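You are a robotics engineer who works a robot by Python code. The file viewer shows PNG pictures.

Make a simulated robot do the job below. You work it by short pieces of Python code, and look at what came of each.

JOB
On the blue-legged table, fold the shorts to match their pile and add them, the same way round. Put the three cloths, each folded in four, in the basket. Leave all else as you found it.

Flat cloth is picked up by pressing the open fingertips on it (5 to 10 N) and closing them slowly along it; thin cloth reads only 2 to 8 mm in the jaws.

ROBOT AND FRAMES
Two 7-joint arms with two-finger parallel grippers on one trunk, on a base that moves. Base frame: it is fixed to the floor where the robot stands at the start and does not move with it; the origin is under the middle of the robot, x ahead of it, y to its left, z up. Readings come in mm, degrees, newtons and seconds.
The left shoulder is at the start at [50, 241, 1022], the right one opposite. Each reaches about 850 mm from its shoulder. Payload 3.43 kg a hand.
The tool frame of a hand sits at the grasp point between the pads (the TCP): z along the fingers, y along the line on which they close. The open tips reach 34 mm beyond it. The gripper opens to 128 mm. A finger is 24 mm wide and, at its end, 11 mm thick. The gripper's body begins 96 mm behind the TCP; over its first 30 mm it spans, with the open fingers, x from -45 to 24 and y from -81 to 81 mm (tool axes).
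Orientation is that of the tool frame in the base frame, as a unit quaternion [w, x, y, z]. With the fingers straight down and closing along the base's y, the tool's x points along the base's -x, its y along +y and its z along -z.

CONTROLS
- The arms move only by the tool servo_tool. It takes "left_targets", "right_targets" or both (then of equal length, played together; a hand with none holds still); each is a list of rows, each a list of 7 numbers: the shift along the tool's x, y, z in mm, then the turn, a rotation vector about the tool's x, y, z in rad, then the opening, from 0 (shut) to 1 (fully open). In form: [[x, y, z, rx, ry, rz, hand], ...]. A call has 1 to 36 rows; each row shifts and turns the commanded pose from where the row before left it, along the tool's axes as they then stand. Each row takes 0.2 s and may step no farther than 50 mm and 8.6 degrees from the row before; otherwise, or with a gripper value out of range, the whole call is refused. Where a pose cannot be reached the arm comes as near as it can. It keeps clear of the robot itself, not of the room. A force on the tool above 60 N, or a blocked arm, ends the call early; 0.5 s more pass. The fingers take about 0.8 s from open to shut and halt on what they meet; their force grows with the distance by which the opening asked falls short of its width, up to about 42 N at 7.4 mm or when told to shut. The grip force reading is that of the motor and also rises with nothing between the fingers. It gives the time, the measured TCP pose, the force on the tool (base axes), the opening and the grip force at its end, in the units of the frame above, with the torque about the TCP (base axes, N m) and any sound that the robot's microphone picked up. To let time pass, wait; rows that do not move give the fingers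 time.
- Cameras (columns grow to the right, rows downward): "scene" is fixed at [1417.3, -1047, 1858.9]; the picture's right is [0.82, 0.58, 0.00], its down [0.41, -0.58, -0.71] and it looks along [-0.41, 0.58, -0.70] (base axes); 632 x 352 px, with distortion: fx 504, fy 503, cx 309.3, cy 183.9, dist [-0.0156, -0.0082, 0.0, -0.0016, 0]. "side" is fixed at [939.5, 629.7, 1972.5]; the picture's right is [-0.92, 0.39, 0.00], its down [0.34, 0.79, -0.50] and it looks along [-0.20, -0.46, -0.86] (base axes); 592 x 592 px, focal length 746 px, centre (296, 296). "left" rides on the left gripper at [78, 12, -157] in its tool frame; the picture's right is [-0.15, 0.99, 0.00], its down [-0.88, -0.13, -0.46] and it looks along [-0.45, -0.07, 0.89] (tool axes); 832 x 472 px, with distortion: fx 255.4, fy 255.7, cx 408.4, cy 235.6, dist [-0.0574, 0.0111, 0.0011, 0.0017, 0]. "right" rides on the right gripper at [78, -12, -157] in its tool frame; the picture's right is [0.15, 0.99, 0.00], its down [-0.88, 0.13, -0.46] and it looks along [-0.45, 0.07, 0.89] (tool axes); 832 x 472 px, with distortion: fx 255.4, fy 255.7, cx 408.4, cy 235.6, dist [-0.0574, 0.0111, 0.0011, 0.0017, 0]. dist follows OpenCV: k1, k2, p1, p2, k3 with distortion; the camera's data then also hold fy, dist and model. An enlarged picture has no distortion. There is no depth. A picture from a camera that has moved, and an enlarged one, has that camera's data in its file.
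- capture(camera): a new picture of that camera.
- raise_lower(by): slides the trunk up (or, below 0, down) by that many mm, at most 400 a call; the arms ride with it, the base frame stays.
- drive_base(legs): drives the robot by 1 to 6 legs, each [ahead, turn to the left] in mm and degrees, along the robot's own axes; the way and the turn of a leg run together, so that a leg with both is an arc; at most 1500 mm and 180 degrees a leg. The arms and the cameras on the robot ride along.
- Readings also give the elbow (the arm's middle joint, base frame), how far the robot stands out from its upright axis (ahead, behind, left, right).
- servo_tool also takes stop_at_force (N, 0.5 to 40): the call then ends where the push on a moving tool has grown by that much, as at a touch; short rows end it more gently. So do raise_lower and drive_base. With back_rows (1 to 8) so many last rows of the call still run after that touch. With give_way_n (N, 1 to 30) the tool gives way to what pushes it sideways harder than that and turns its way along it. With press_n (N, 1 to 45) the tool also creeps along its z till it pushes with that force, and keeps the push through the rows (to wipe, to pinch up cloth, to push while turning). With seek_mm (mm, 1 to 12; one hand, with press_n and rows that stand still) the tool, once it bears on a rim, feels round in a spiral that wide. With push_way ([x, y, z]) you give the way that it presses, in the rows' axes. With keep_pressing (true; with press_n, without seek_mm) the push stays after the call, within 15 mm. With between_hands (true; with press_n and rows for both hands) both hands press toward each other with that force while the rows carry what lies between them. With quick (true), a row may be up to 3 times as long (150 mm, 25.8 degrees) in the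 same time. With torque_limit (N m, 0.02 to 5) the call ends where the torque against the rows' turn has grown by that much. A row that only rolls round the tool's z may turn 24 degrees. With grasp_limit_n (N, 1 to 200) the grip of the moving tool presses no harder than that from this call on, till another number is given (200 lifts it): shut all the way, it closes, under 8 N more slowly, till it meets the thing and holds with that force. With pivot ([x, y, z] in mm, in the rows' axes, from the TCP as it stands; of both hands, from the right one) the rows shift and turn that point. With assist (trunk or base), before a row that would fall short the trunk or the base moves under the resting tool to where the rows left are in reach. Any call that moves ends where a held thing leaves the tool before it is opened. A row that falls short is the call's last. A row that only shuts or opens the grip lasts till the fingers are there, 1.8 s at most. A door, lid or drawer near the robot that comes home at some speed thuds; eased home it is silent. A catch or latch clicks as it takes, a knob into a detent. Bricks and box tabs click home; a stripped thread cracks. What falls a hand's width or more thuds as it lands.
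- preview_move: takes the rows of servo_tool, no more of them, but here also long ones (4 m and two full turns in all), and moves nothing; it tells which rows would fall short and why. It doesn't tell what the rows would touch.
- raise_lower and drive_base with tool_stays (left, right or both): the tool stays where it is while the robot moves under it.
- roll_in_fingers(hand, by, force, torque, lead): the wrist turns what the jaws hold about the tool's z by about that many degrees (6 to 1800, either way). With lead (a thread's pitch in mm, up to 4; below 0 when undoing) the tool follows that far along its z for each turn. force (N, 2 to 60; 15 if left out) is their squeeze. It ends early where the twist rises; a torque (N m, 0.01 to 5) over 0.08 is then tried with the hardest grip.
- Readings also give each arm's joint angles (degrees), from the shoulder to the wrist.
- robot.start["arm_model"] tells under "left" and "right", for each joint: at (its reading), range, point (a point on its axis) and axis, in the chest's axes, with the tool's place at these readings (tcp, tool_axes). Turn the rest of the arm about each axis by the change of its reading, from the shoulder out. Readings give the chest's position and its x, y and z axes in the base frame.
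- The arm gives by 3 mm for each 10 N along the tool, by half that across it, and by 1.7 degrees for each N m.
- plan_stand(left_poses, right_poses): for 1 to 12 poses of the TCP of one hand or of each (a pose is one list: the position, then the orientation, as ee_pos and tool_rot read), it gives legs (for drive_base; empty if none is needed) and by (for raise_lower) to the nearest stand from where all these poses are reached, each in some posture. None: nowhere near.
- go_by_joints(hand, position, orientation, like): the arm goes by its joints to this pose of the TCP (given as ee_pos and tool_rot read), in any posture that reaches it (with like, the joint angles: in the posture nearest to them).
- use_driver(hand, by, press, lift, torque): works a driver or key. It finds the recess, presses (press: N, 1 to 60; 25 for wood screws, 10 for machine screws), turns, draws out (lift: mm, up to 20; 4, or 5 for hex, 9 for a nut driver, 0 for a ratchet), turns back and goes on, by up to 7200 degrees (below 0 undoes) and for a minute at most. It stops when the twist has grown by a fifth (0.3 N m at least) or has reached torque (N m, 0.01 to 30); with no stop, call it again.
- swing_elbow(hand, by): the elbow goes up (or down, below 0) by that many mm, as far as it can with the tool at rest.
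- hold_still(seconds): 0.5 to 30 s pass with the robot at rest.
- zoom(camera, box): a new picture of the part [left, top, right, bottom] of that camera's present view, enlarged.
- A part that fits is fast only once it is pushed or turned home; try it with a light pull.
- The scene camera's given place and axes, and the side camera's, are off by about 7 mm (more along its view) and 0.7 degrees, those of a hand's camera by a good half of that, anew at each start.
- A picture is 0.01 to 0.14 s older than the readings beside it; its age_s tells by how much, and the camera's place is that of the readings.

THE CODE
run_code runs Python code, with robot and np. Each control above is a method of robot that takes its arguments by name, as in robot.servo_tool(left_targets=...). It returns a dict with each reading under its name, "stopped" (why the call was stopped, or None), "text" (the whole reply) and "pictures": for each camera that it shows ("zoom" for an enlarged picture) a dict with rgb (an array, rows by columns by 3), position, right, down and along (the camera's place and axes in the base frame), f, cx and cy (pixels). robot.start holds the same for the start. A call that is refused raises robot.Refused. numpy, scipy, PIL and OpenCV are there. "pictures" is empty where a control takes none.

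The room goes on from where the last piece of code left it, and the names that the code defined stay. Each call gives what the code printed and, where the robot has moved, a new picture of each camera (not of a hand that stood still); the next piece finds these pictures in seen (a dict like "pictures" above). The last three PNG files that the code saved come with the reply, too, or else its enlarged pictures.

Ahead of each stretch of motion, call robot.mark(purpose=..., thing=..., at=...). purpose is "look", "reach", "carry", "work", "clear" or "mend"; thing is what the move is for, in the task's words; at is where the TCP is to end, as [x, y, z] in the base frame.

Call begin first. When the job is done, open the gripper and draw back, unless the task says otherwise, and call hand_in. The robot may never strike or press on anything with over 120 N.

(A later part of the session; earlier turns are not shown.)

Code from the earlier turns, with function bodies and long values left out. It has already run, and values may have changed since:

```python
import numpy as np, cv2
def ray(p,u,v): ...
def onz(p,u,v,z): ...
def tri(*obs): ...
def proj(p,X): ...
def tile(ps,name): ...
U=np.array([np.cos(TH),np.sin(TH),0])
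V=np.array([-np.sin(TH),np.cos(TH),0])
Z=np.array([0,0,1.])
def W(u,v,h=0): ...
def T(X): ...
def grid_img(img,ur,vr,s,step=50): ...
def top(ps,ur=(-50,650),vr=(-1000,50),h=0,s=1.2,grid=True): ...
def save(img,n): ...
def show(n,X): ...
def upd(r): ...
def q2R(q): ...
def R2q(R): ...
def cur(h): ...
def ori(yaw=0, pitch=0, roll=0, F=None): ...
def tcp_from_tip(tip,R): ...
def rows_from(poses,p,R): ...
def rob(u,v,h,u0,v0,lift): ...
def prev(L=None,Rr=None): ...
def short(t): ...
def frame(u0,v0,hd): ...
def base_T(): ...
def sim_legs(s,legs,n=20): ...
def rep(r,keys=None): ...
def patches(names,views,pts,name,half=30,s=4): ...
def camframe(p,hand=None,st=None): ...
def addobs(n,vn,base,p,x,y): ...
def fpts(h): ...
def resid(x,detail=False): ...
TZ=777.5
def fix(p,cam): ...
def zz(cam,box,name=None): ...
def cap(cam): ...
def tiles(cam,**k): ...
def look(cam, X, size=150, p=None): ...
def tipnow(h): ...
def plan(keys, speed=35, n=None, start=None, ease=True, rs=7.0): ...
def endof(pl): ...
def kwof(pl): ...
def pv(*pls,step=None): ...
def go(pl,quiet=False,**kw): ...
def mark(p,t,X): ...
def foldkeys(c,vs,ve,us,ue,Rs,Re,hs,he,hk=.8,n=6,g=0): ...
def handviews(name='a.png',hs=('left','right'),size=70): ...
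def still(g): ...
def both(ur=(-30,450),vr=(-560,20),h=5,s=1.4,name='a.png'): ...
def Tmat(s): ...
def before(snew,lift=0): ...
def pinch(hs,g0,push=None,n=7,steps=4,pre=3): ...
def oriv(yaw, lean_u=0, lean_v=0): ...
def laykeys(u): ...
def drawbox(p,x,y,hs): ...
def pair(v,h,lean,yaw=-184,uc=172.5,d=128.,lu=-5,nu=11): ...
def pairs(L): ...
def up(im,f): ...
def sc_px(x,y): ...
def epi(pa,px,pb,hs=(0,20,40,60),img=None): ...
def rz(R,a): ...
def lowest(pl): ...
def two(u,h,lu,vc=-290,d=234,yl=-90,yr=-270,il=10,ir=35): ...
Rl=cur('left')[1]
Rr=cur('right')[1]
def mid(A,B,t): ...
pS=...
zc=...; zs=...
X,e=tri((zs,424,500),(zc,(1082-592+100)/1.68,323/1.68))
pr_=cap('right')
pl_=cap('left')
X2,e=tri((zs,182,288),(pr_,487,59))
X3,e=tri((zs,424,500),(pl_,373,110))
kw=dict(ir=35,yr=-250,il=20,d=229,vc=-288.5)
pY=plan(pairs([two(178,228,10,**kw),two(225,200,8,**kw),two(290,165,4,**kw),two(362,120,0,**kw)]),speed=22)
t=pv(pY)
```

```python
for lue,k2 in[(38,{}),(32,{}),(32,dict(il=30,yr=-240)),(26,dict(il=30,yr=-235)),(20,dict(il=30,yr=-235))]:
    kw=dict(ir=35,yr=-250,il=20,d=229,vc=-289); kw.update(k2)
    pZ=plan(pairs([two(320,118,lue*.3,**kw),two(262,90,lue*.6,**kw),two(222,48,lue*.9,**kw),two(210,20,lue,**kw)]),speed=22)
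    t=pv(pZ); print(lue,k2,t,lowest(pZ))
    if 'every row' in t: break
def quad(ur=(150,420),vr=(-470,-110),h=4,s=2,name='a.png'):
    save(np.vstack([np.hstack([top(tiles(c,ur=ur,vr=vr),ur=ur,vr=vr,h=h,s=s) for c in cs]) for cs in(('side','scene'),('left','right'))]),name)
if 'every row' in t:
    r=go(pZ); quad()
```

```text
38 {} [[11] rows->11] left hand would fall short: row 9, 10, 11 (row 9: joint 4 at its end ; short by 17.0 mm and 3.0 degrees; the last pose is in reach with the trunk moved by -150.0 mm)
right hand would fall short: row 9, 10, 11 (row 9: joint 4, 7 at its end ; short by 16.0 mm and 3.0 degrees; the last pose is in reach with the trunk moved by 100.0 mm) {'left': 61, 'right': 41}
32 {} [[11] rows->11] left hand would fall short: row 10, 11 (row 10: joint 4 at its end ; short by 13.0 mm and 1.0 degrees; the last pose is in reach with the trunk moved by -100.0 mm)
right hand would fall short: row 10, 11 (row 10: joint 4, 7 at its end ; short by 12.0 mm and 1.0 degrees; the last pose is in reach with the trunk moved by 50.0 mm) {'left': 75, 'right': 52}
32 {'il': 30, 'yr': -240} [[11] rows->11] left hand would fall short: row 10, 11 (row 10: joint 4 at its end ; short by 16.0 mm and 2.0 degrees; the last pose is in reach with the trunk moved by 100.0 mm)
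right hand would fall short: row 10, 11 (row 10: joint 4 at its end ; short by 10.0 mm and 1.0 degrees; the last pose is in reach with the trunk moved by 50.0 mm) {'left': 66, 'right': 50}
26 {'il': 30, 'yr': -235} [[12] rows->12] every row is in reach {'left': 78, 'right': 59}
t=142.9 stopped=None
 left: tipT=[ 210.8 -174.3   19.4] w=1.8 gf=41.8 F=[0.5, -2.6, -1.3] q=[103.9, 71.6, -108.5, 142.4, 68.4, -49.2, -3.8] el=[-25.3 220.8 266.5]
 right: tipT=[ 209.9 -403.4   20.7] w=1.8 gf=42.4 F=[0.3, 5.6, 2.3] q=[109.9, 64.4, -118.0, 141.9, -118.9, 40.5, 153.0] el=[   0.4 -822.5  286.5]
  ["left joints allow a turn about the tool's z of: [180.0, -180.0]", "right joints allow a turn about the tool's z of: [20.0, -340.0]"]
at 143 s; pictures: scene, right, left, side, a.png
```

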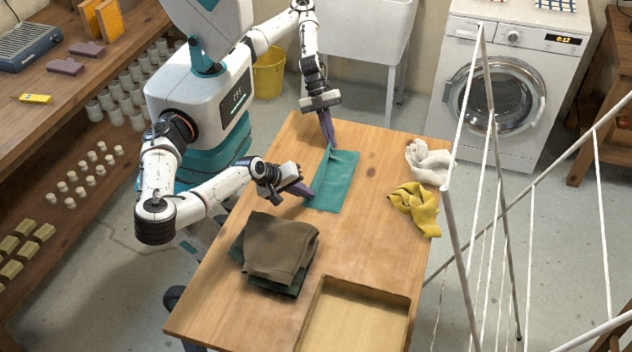

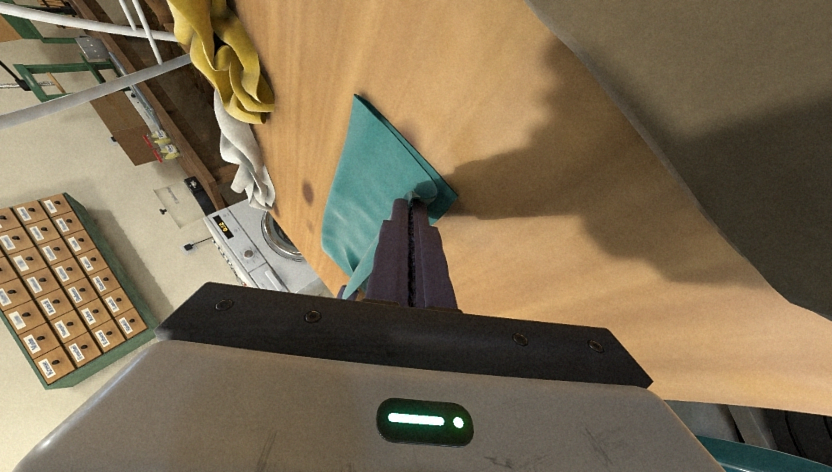

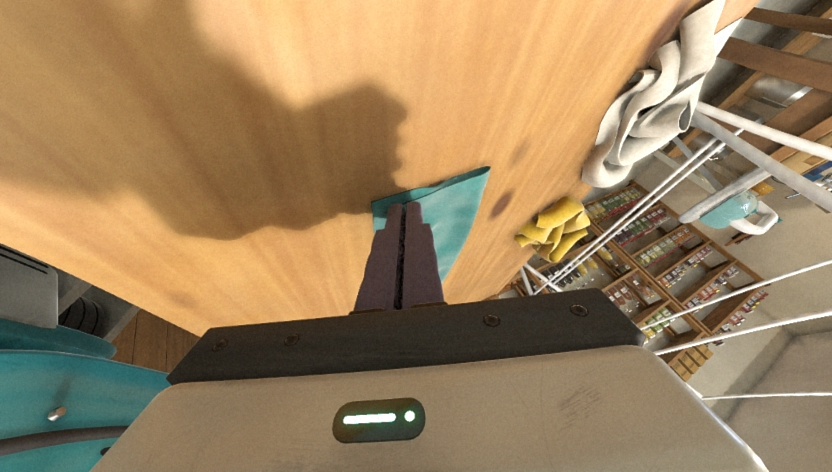

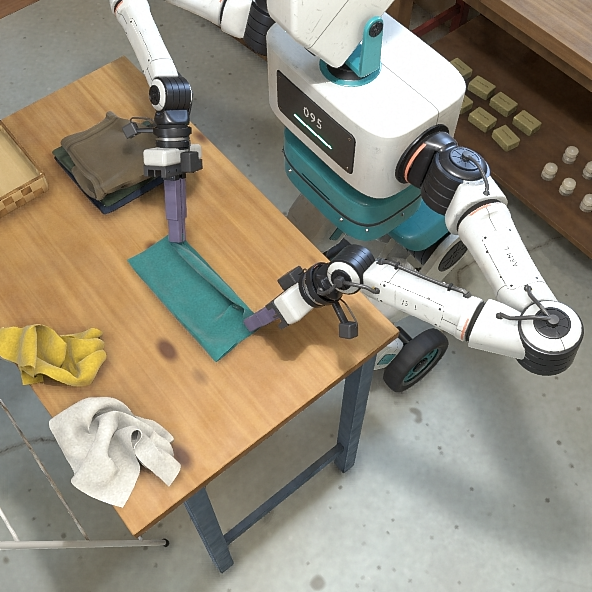

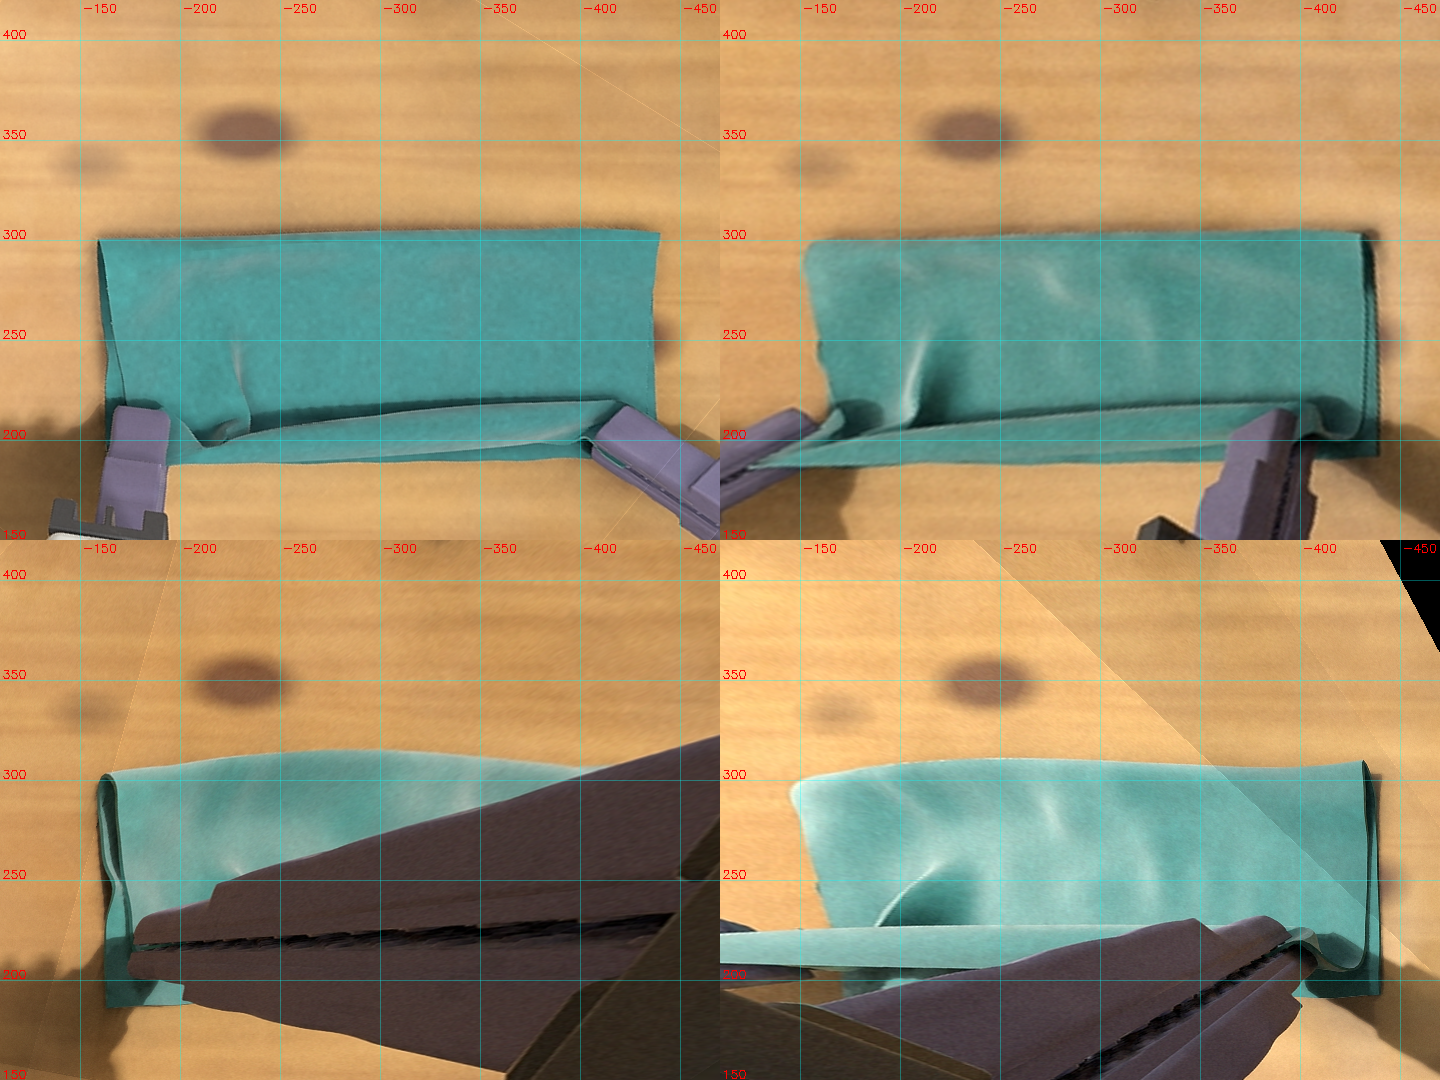

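```python
kw=dict(ir=35,yr=-235,il=30,d=229,vc=-287.5)
pZ=plan(pairs([two(245,75,22,**kw),two(305,108,12,**kw),two(362,92,2,**kw)]),speed=25)
pZ2=plan(pairs([two(322,96,10,**kw),two(272,82,18,**kw),two(226,48,24,**kw),two(208,19,26,**kw)]),speed=22,start=endof(pZ))
pl={h:pZ[h]+pZ2[h] for h in pZ}
t=pv(pl); print(t,lowest(pl))
if 'every row' in t:
    mark('mend','teal cloth',pl['right'][-1][0]); r=go(pl); quad()
```

```text
[[21] rows->21] every row is in reach {'left': 77, 'right': 58}
t=147.6 stopped=None
 left: tipT=[ 208.1 -172.8   19.5] w=1.8 gf=42.0 F=[1.1, -2.2, -2.2] q=[105.3, 72.4, -110.1, 143.1, 68.0, -48.6, -3.8] el=[-29.2 221.9 266.5]
 right: tipT=[ 207.7 -402.1   19.4] w=1.8 gf=41.9 F=[1.3, 5.8, 0.7] q=[109.0, 64.5, -117.6, 142.6, -120.7, 40.9, 154.7] el=[   0.4 -822.5  283.5]
  ["left joints allow a turn about the tool's z of: [180.0, -180.0]", "right joints allow a turn about the tool's z of: [20.0, -340.0]"]
at 148 s; pictures: scene, left, side, a.png
```

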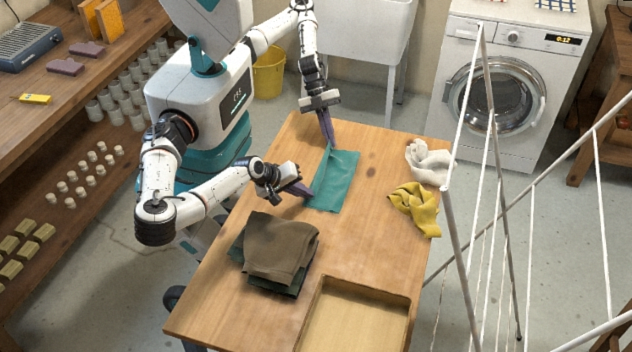

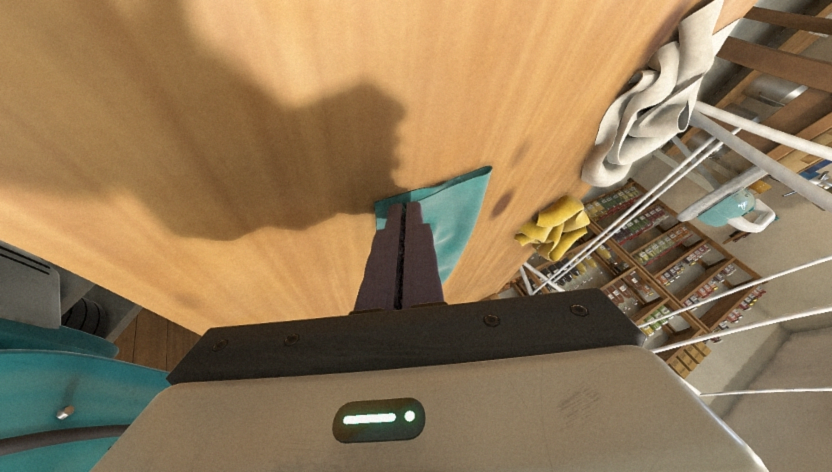

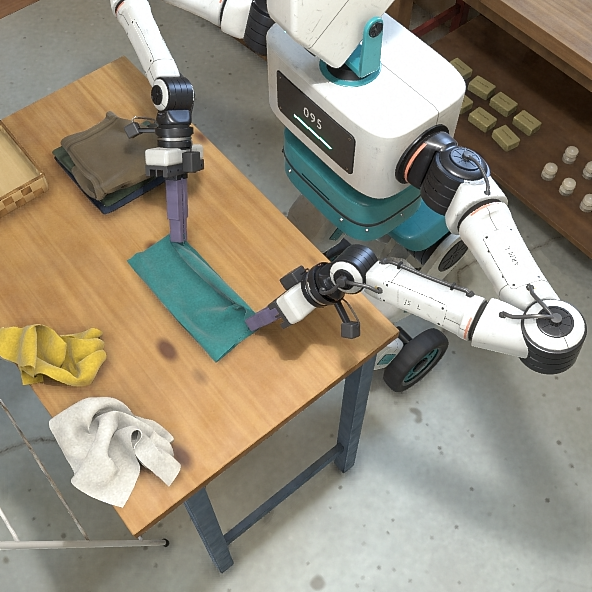

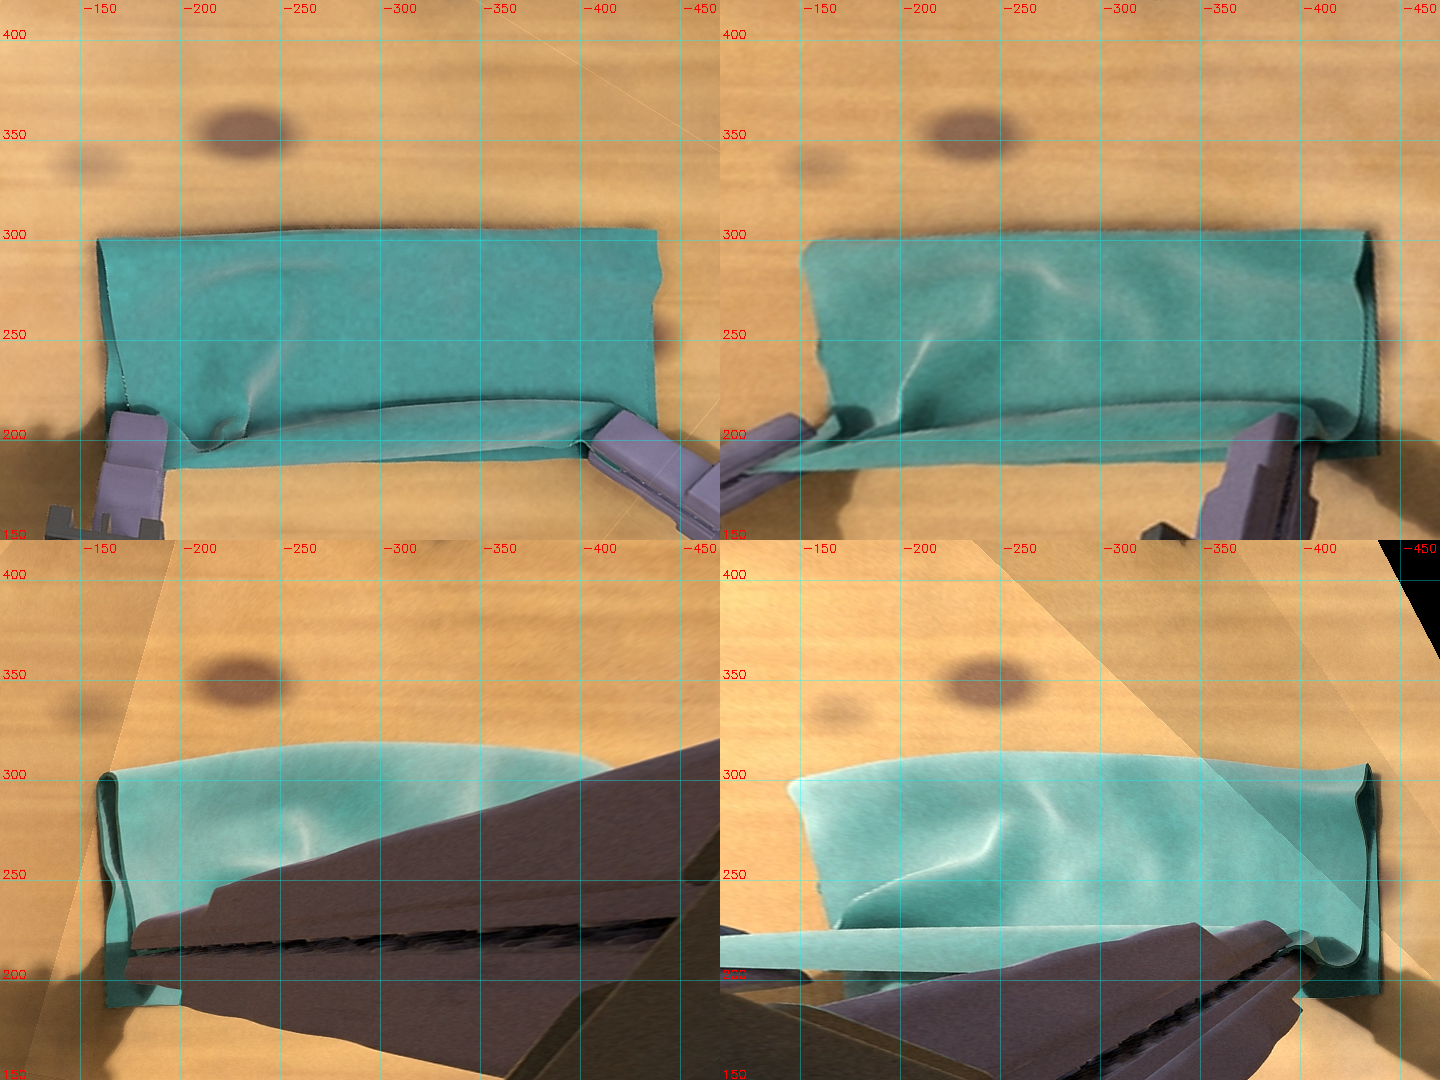

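```python
kw=dict(ir=35,yr=-235,il=30,d=231,vc=-288)
p1=plan(pairs([two(199,15,22,**kw)]),n=3)
e=endof(p1); g=16/128
p2={h:[(p1[h][-1][0],e[h][1],g)] for h in p1}
e={h:(e[h][0],e[h][1],g) for h in e}
p3=plan({'left':[(e['left'][0]-14*U+10*V+4*Z,oriv(-90,17,-30),g),(e['left'][0]-20*U+35*V+60*Z,oriv(-90,10,-28),g)],
         'right':[(e['right'][0]-14*U-14*V+4*Z,oriv(-235,17,35),g),(e['right'][0]-20*U-35*V+60*Z,oriv(-230,10,30),g)]},start=e,speed=16)
pl={h:p1[h]+p2[h]+p3[h] for h in p1}
t=pv(pl); print(t,lowest(pl))
if 'every row' in t:
    mark('clear','teal cloth',pl['right'][-1][0]); r=go(pl); quad(ur=(120,390))
```

```text
[[12] rows->12] every row is in reach {'left': 79, 'right': 58}
t=150.9 stopped=None
 left: tipT=[ 178.1 -137.4   74.5] w=15.7 gf=0.0 F=[-0.1, 0.2, -1.7] q=[114.3, 75.2, -101.7, 132.1, 109.0, -65.8, -31.5] el=[-48.6 226.6 280.5]
 right: tipT=[ 179.8 -440.6   73.2] w=15.7 gf=0.0 F=[0.8, 0.7, 0.1] q=[123.5, 66.6, -113.3, 132.5, -70.9, 56.9, 113.9] el=[ -22.8 -827.1  314.5]
  ["left joints allow a turn about the tool's z of: [140.0, -200.0]", "right joints allow a turn about the tool's z of: [60.0, -290.0]"]
at 151 s; pictures: scene, right, left, side, a.png
```

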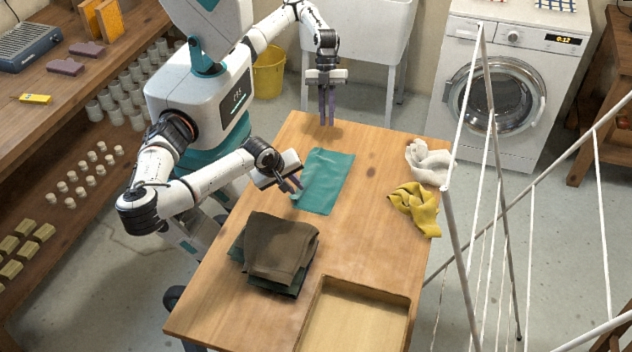

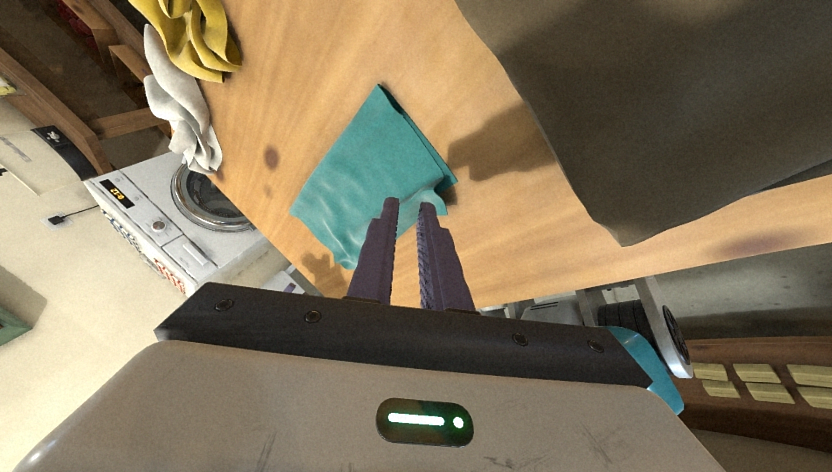

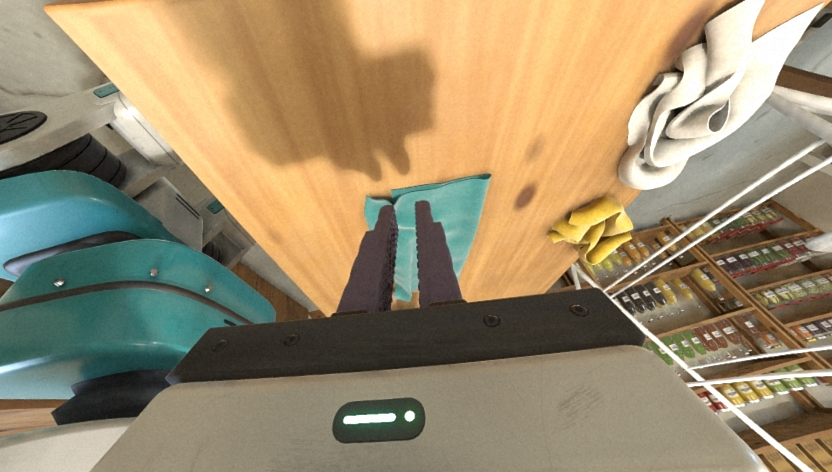

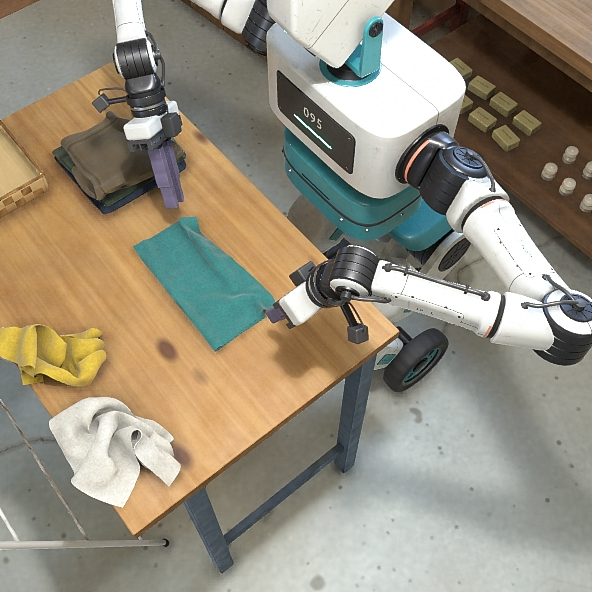

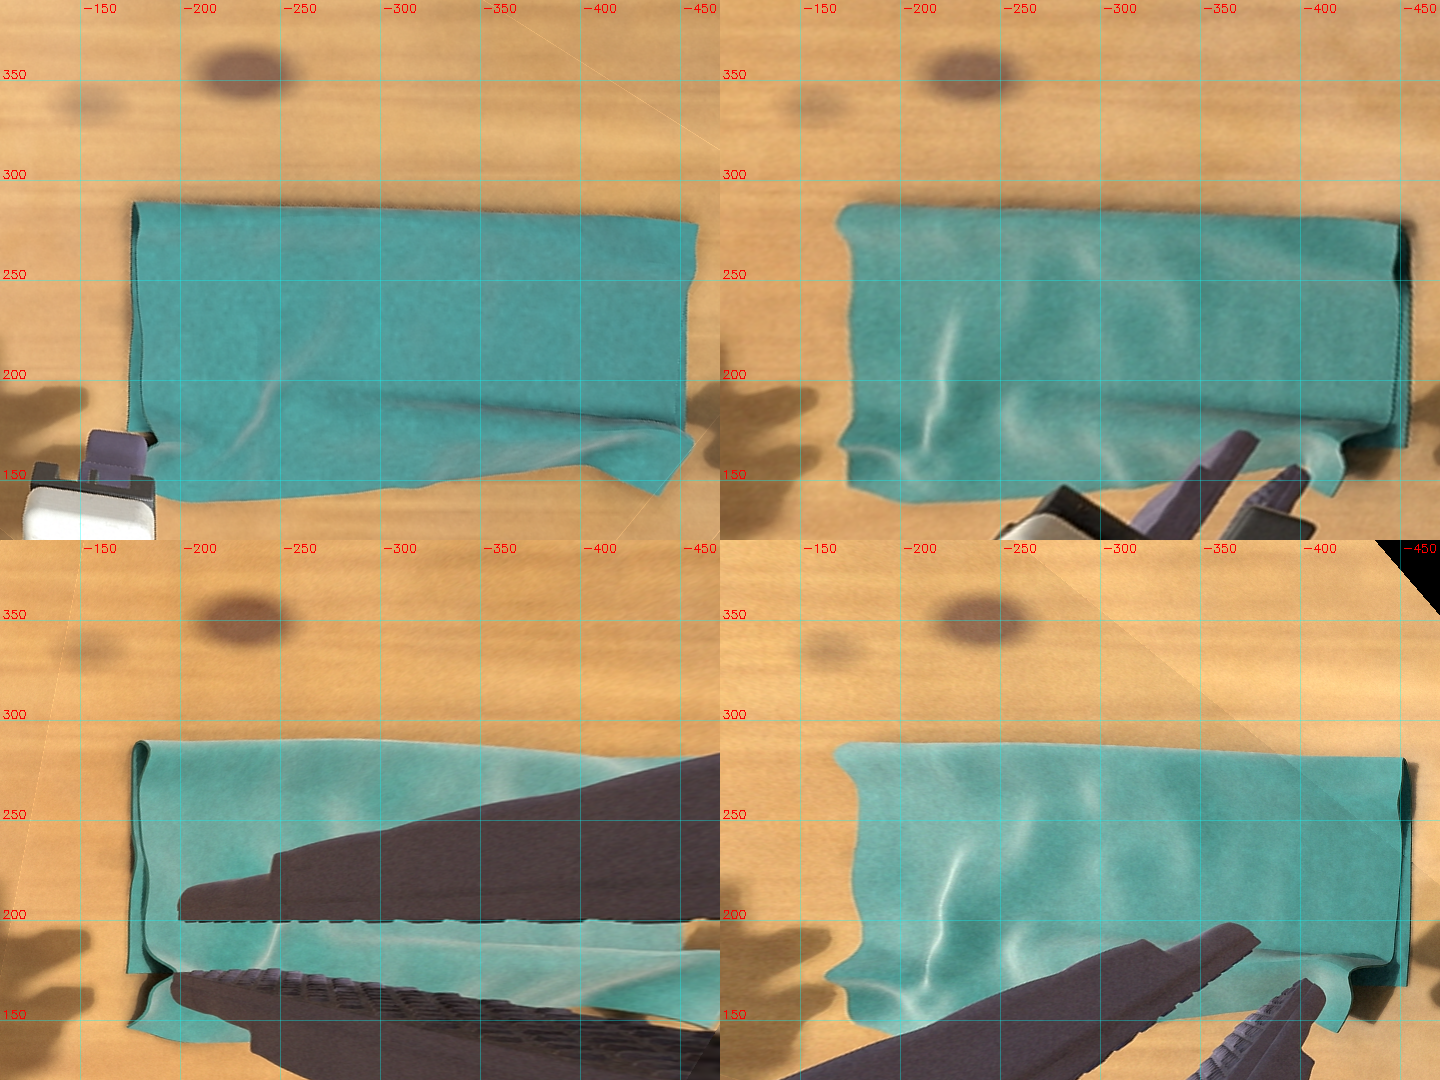

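```python
XA=W(155,-185,5);XB=W(160,-430,12)
zA=[look(c,XA,45) for c in('side','scene','left')]; zB=[look(c,XB,45) for c in('side','scene','right')]
tile([zA[0]['rgb'],zA[1]['rgb'],zA[2]['rgb'][:,100:700]],'a.png'); tile([zB[0]['rgb'],zB[1]['rgb'],zB[2]['rgb'][:,100:700]],'b.png')
```

```text
at 151 s; pictures: a.png, b.png
```

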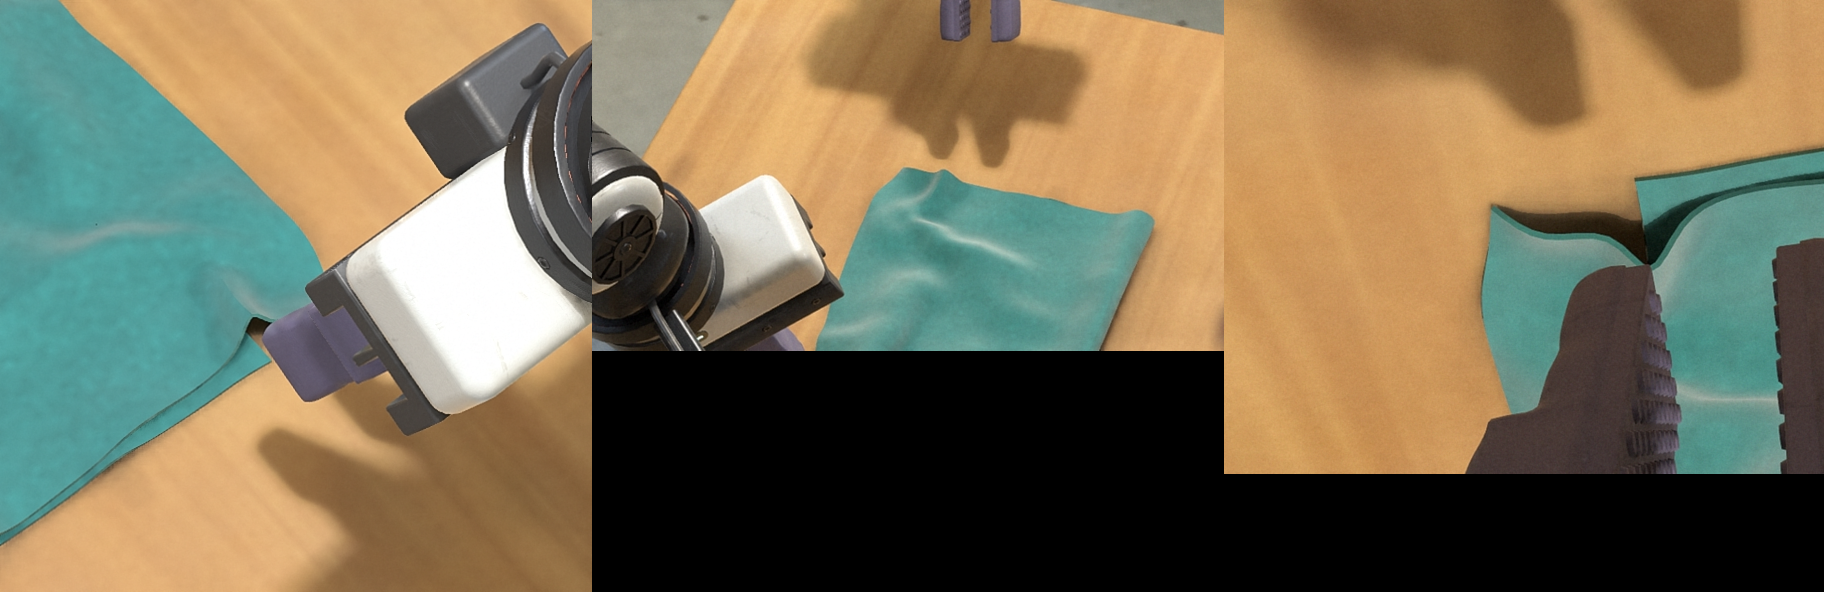

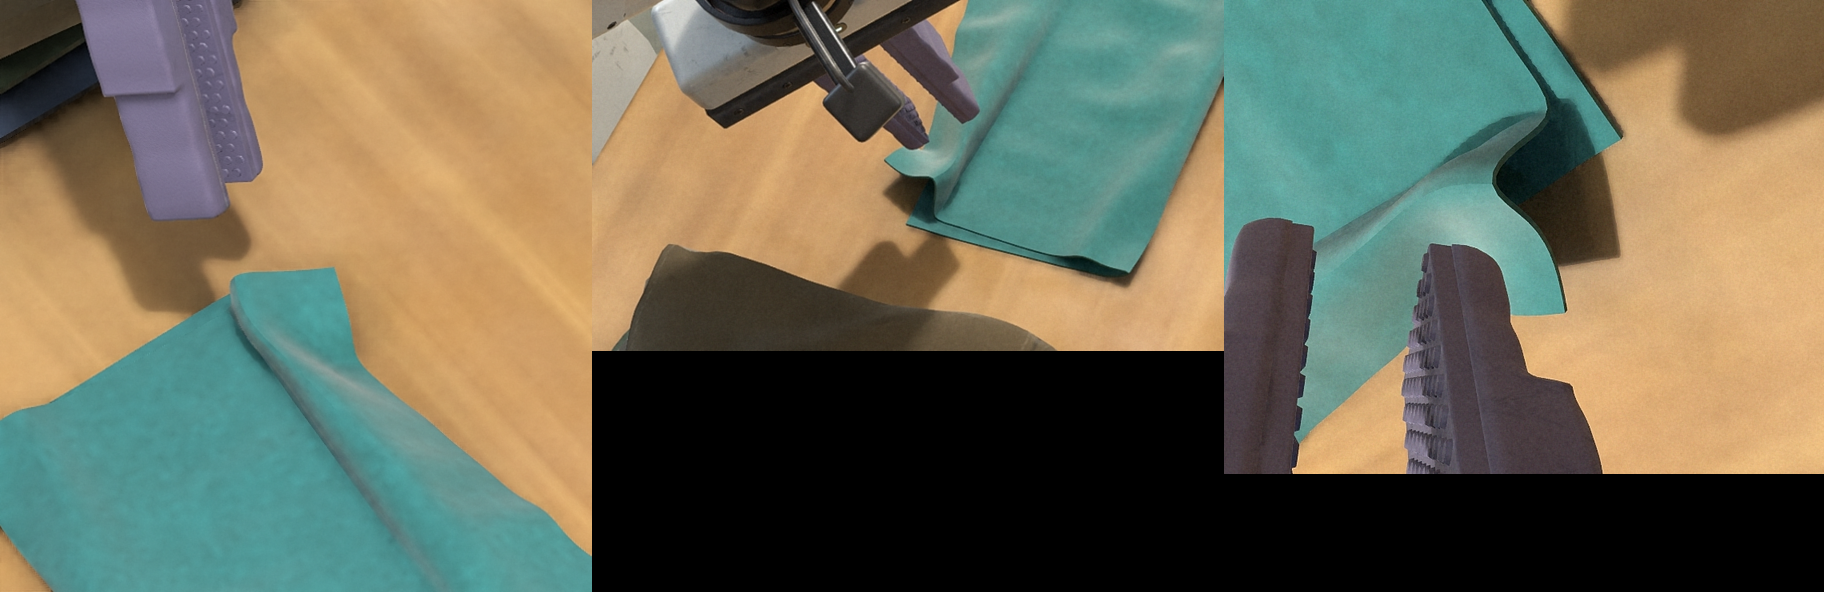

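```python
XB,e=tri((zB[0],334,268),(zB[1],884-592,160),(zB[2],1566-1124,312)); print('right corner',T(XB),e)
X,e=tri((zB[0],233,278),(zB[1],933-592,178),(zB[2],1493-1124,178)); print('right kink',T(X),e)
print('right bottom corner',T(onz(zB[2],1622-1124,138,TZ+1)))
print('top edge kink',[T(onz(zB[0],357,358,TZ+h)) for h in(3,8)])
XA,e=tri((zA[1],907-592,168),(zA[2],1492-1124,206)); print('left corner',T(XA),e)
X,e=tri((zA[1],944-592,170),(zA[2],1652-1124,266),(zA[0],254,317)); print('left kink',T(X),e)
print('left bottom corner',T(onz(zA[2],1636-1124,180,TZ+1)))
```

```text
right corner [ 147.1 -429.    18.1] [0.2, 0.1, 0.3]
right kink [ 177.  -440.9   26.4] [0.1, 0.8, 0.9]
right bottom corner [ 166.2 -451.4    1. ]
top edge kink [array([ 157. , -405.3,    3. ]), array([ 158.6, -402. ,    8. ])]
left corner [ 147.6 -173.5    3.2] [1.1, 1.1]
left kink [ 173.  -183.2   16.4] [0.4, 0.7, 0.7]
left bottom corner [ 173.9 -176.5    1. ]
at 151 s; pictures: none, as the robot has not moved
```

```python
RLq=oriv(-90,6,0); RRq=oriv(-270,6,0); g=25/128
pA=plan({'left':[(W(153,-176,38),RLq,g),(W(151.5,-186,4.5),RLq,g)],'right':[(W(153,-428,45),RRq,g),(W(153,-424,4.5),RRq,g)]},speed=18)
def arc2(bl,br,vl,vr,Rf,off=19,hap=100,half=133,hend=8):
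    # fold arc toward the robot: bl,br = u of the bottom corners
    ks={'left':[],'right':[]}
    for du,h,t in[(half+30,hap-4,0),(half,hap,.2),(half-52,hap*.8,.55),(off+20,hap*.42,.85),(off,hend,1)]:
        ks['left'].append((W(bl+du,vl,h),Rf('left',t),0)); ks['right'].append((W(br+du,vr,h),Rf('right',t),0))
    return ks
Rf=lambda h,t: oriv(-90,5+20*t,-8) if h=='left' else oriv(-262,5+20*t,8)
k=arc2(174,167,-187,-436,Rf)
k['left']=[(W(190,-186,70),oriv(-90,6,-4),0),(W(270,-187,112),Rf('left',0),0)]+k['left']; k['right']=[(W(188,-432,70),oriv(-266,6,4),0),(W(265,-436,112),Rf('right',0),0)]+k['right']
pB=plan(k,start=endof(pA),speed=22)
t=pv(pA,pB); print(t)
if 'every row' in t:
    mark('mend','teal cloth',pA['right'][-1][0]); r=go(pA)
    handviews('a.png',size=45)
```

```text
[[11, 21] rows->32] every row is in reach
t=153.7 stopped=None
 left: tipT=[ 152.  -186.5    5.2] w=22.8 gf=0.1 F=[-1.0, 0.2, 4.5] q=[115.2, 37.2, -109.0, 130.7, 97.0, -74.8, 0.6] el=[ 96.6 104.4 347.5]
 right: tipT=[ 153.8 -424.1    5. ] w=25.9 gf=0.0 F=[2.4, 3.1, 2.1] q=[140.6, 20.8, -135.0, 129.3, -66.3, 48.0, 172.2] el=[  55.6 -646.9  461.5]
  ["left joints allow a turn about the tool's z of: [170.0, -170.0]", "right joints allow a turn about the tool's z of: [10.0, -350.0]"]
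at 154 s; pictures: scene, right, left, side, a.png
```

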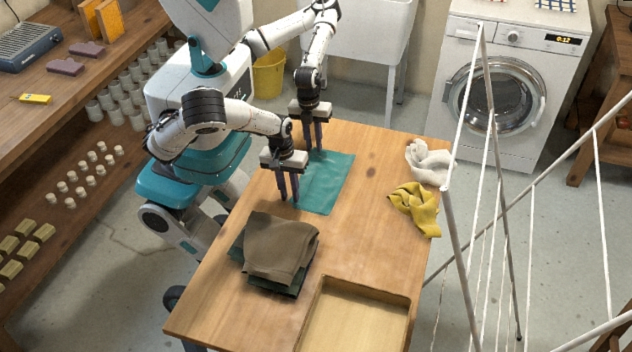

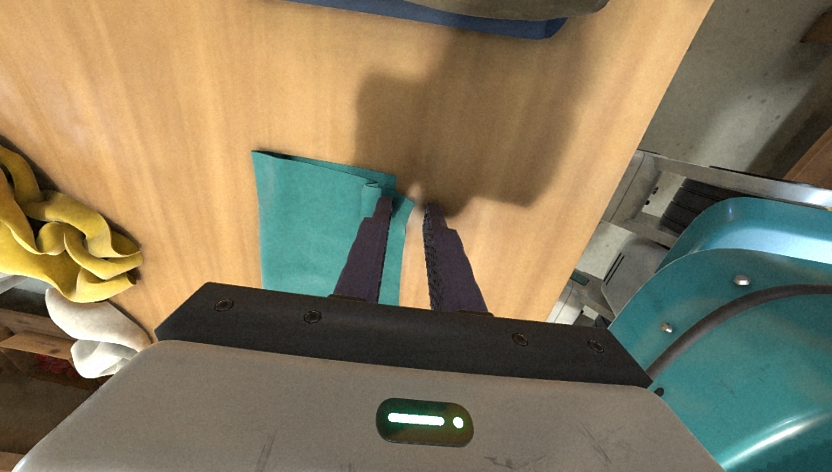

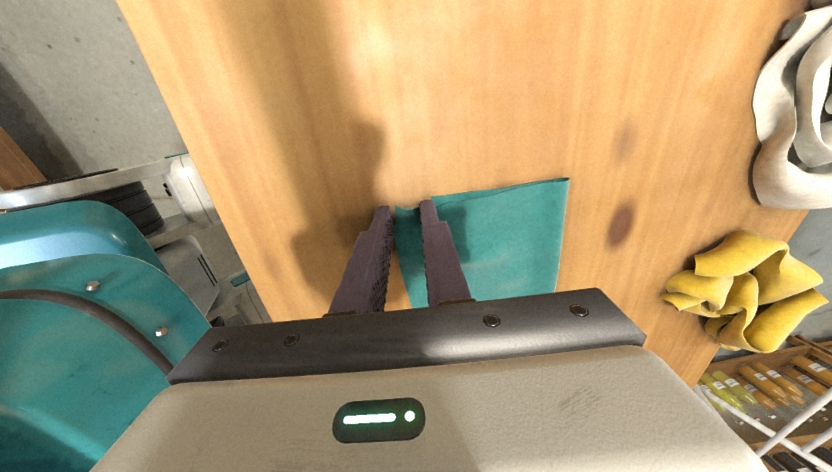

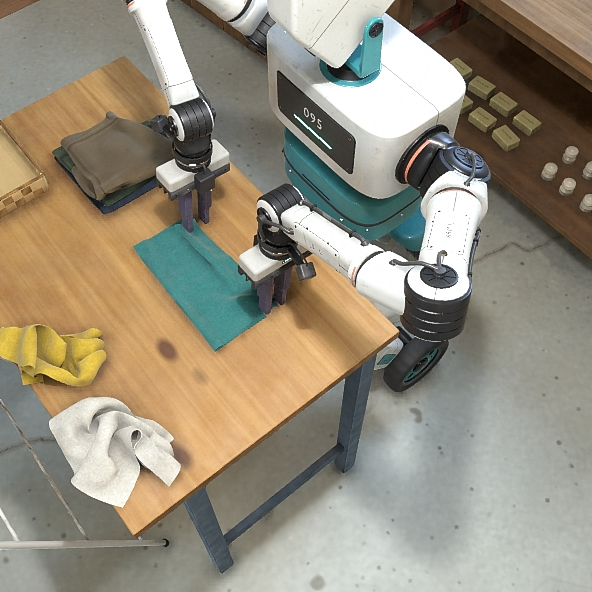

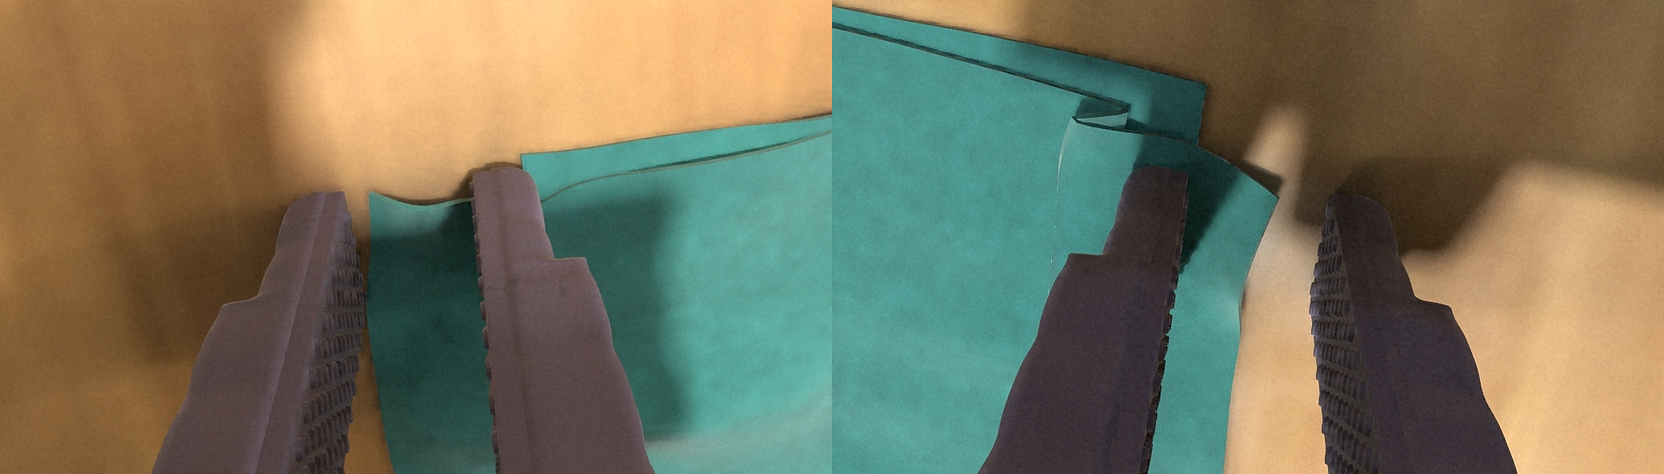

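```python
r=pinch(['left','right'],g,n=5,pre=2,steps=2)
handviews('a.png',size=45)
```

```text
t=160.3 stopped=None
 left: tipT=[ 151.8 -187.1    4.2] w=0.0 gf=33.2 F=[-3.0, -0.4, 5.0] q=[114.9, 37.3, -109.0, 130.9, 96.5, -74.7, 0.5] el=[ 96.6 104.4 345.5]
 right: tipT=[ 154.2 -423.8    4. ] w=1.8 gf=41.7 F=[1.5, 1.9, 5.9] q=[140.3, 20.7, -135.0, 129.1, -66.5, 48.0, 172.2] el=[  56.5 -647.2  461.5]
at 160 s; pictures: scene, right, left, side, a.png
```

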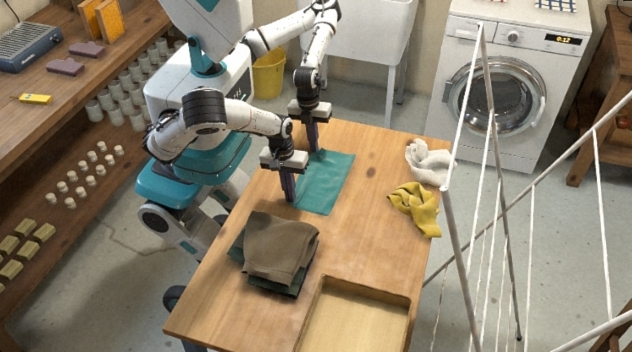

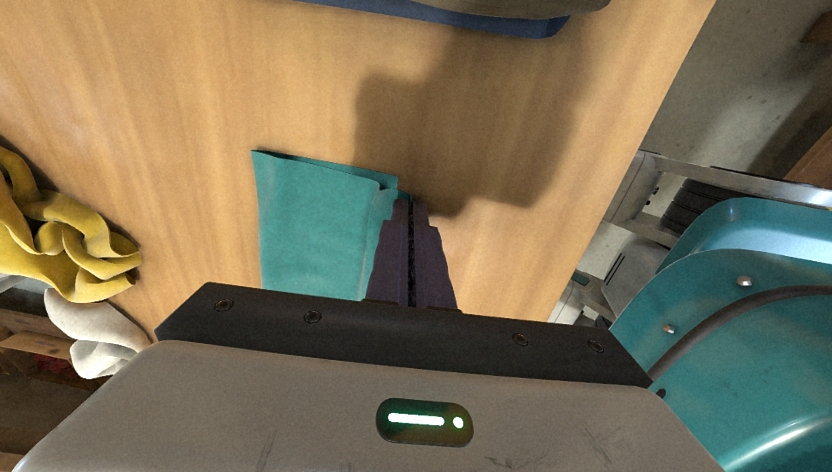

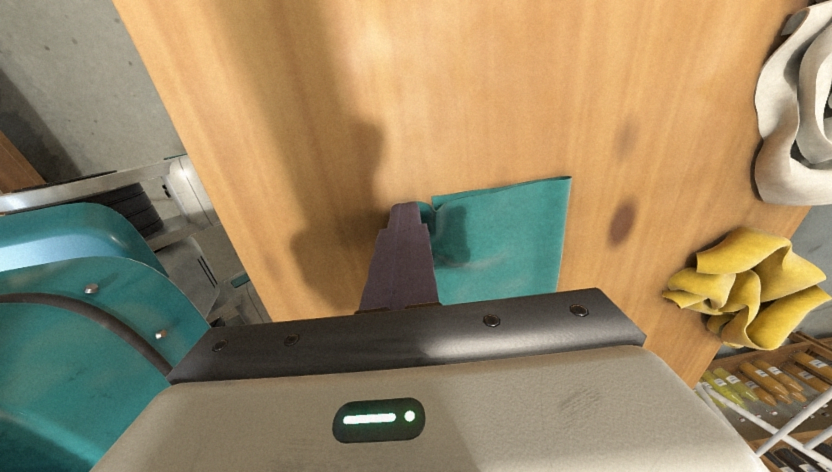

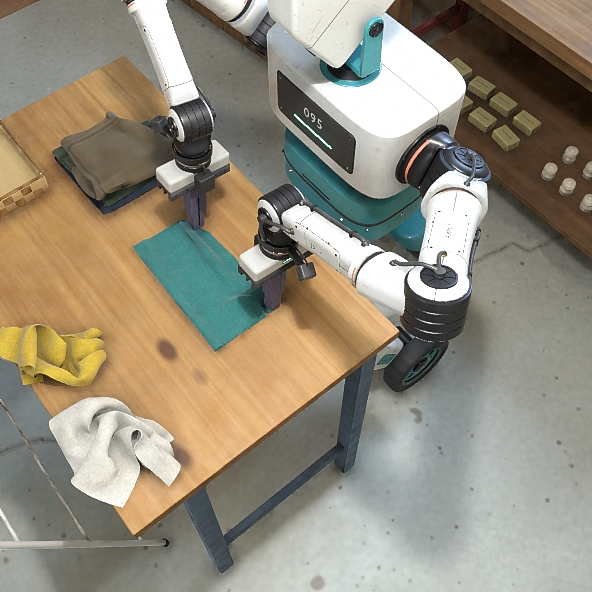

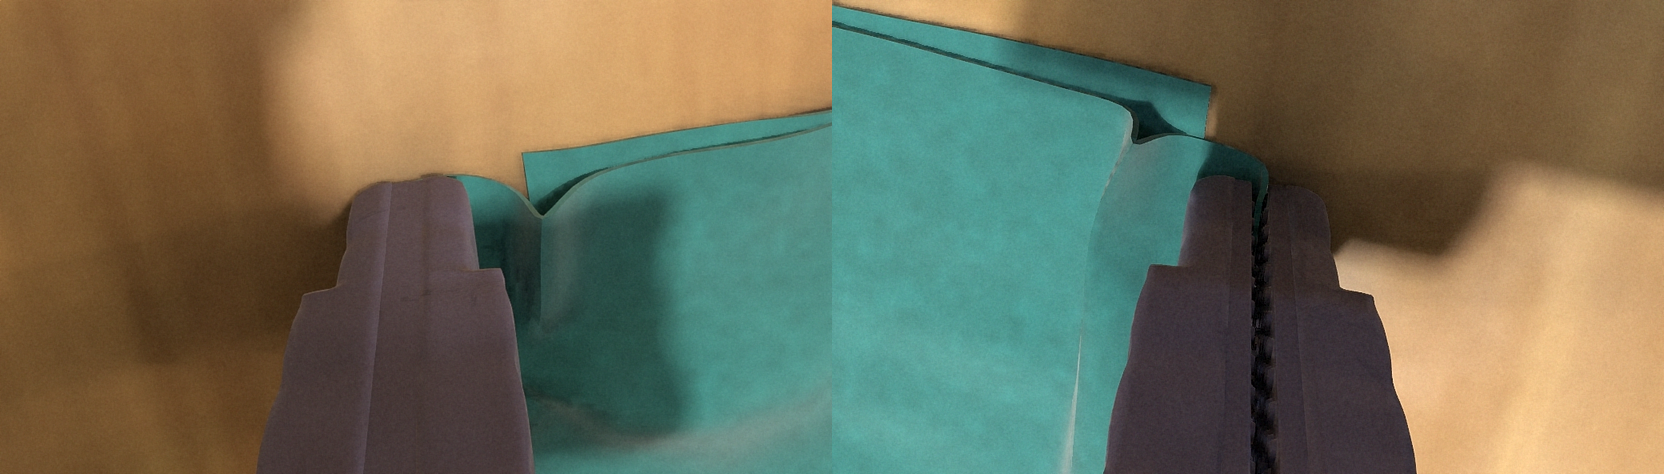

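```python
RL2=oriv(0,0,-4); g=44/128
pA=plan({'left':[(W(151,-187,22),oriv(-80,4,0),.1),(W(153,-190,30),oriv(-35,2,-2),g),(W(156,-192,22),RL2,g),(W(156,-192,4.5),RL2,g)]},speed=18,rs=8)
t=pv(pA); print(t)
if 'every row' in t:
    mark('mend','teal cloth',pA['left'][-1][0]); r=go(pA)
    a=look('left',tipnow('left'),45)['rgb']
    r=pinch(['left'],g,n=6,pre=3,steps=2)
    tile([a,look('left',tipnow('left'),45)['rgb']],'a.png')
```

```text
[[15] rows->15] every row is in reach
t=163.6 stopped=None
 left: tipT=[ 156.3 -191.4    4.9] w=45.1 gf=0.4 F=[-0.8, -0.2, 5.1] q=[118.0, 38.1, -114.1, 125.1, 105.6, -69.2, 80.2] el=[ 89.5 108.5 356.5]
 right: tipT=[ 154.3 -423.6    4. ] w=1.8 gf=41.5 F=[1.2, 1.3, 5.9] q=[140.3, 20.6, -135.1, 129.3, -66.8, 47.7, 172.5] el=[  55.8 -646.   461.5]
  ["left joints allow a turn about the tool's z of: [250.0, -110.0]"]
t=165.8 stopped=None
 left: tipT=[ 157. -192.    4.] w=1.8 gf=42.5 F=[0.5, -1.4, 5.3] q=[117.8, 38.0, -114.0, 124.9, 105.6, -69.2, 80.3] el=[ 90.5 108.3 355.5]
 right: tipT=[ 154.4 -423.5    4. ] w=1.8 gf=41.9 F=[1.1, 1.8, 5.7] q=[140.4, 20.6, -135.1, 129.3, -66.7, 47.7, 172.5] el=[  55.8 -646.   461.5]
at 166 s; pictures: scene, left, side, a.png
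```

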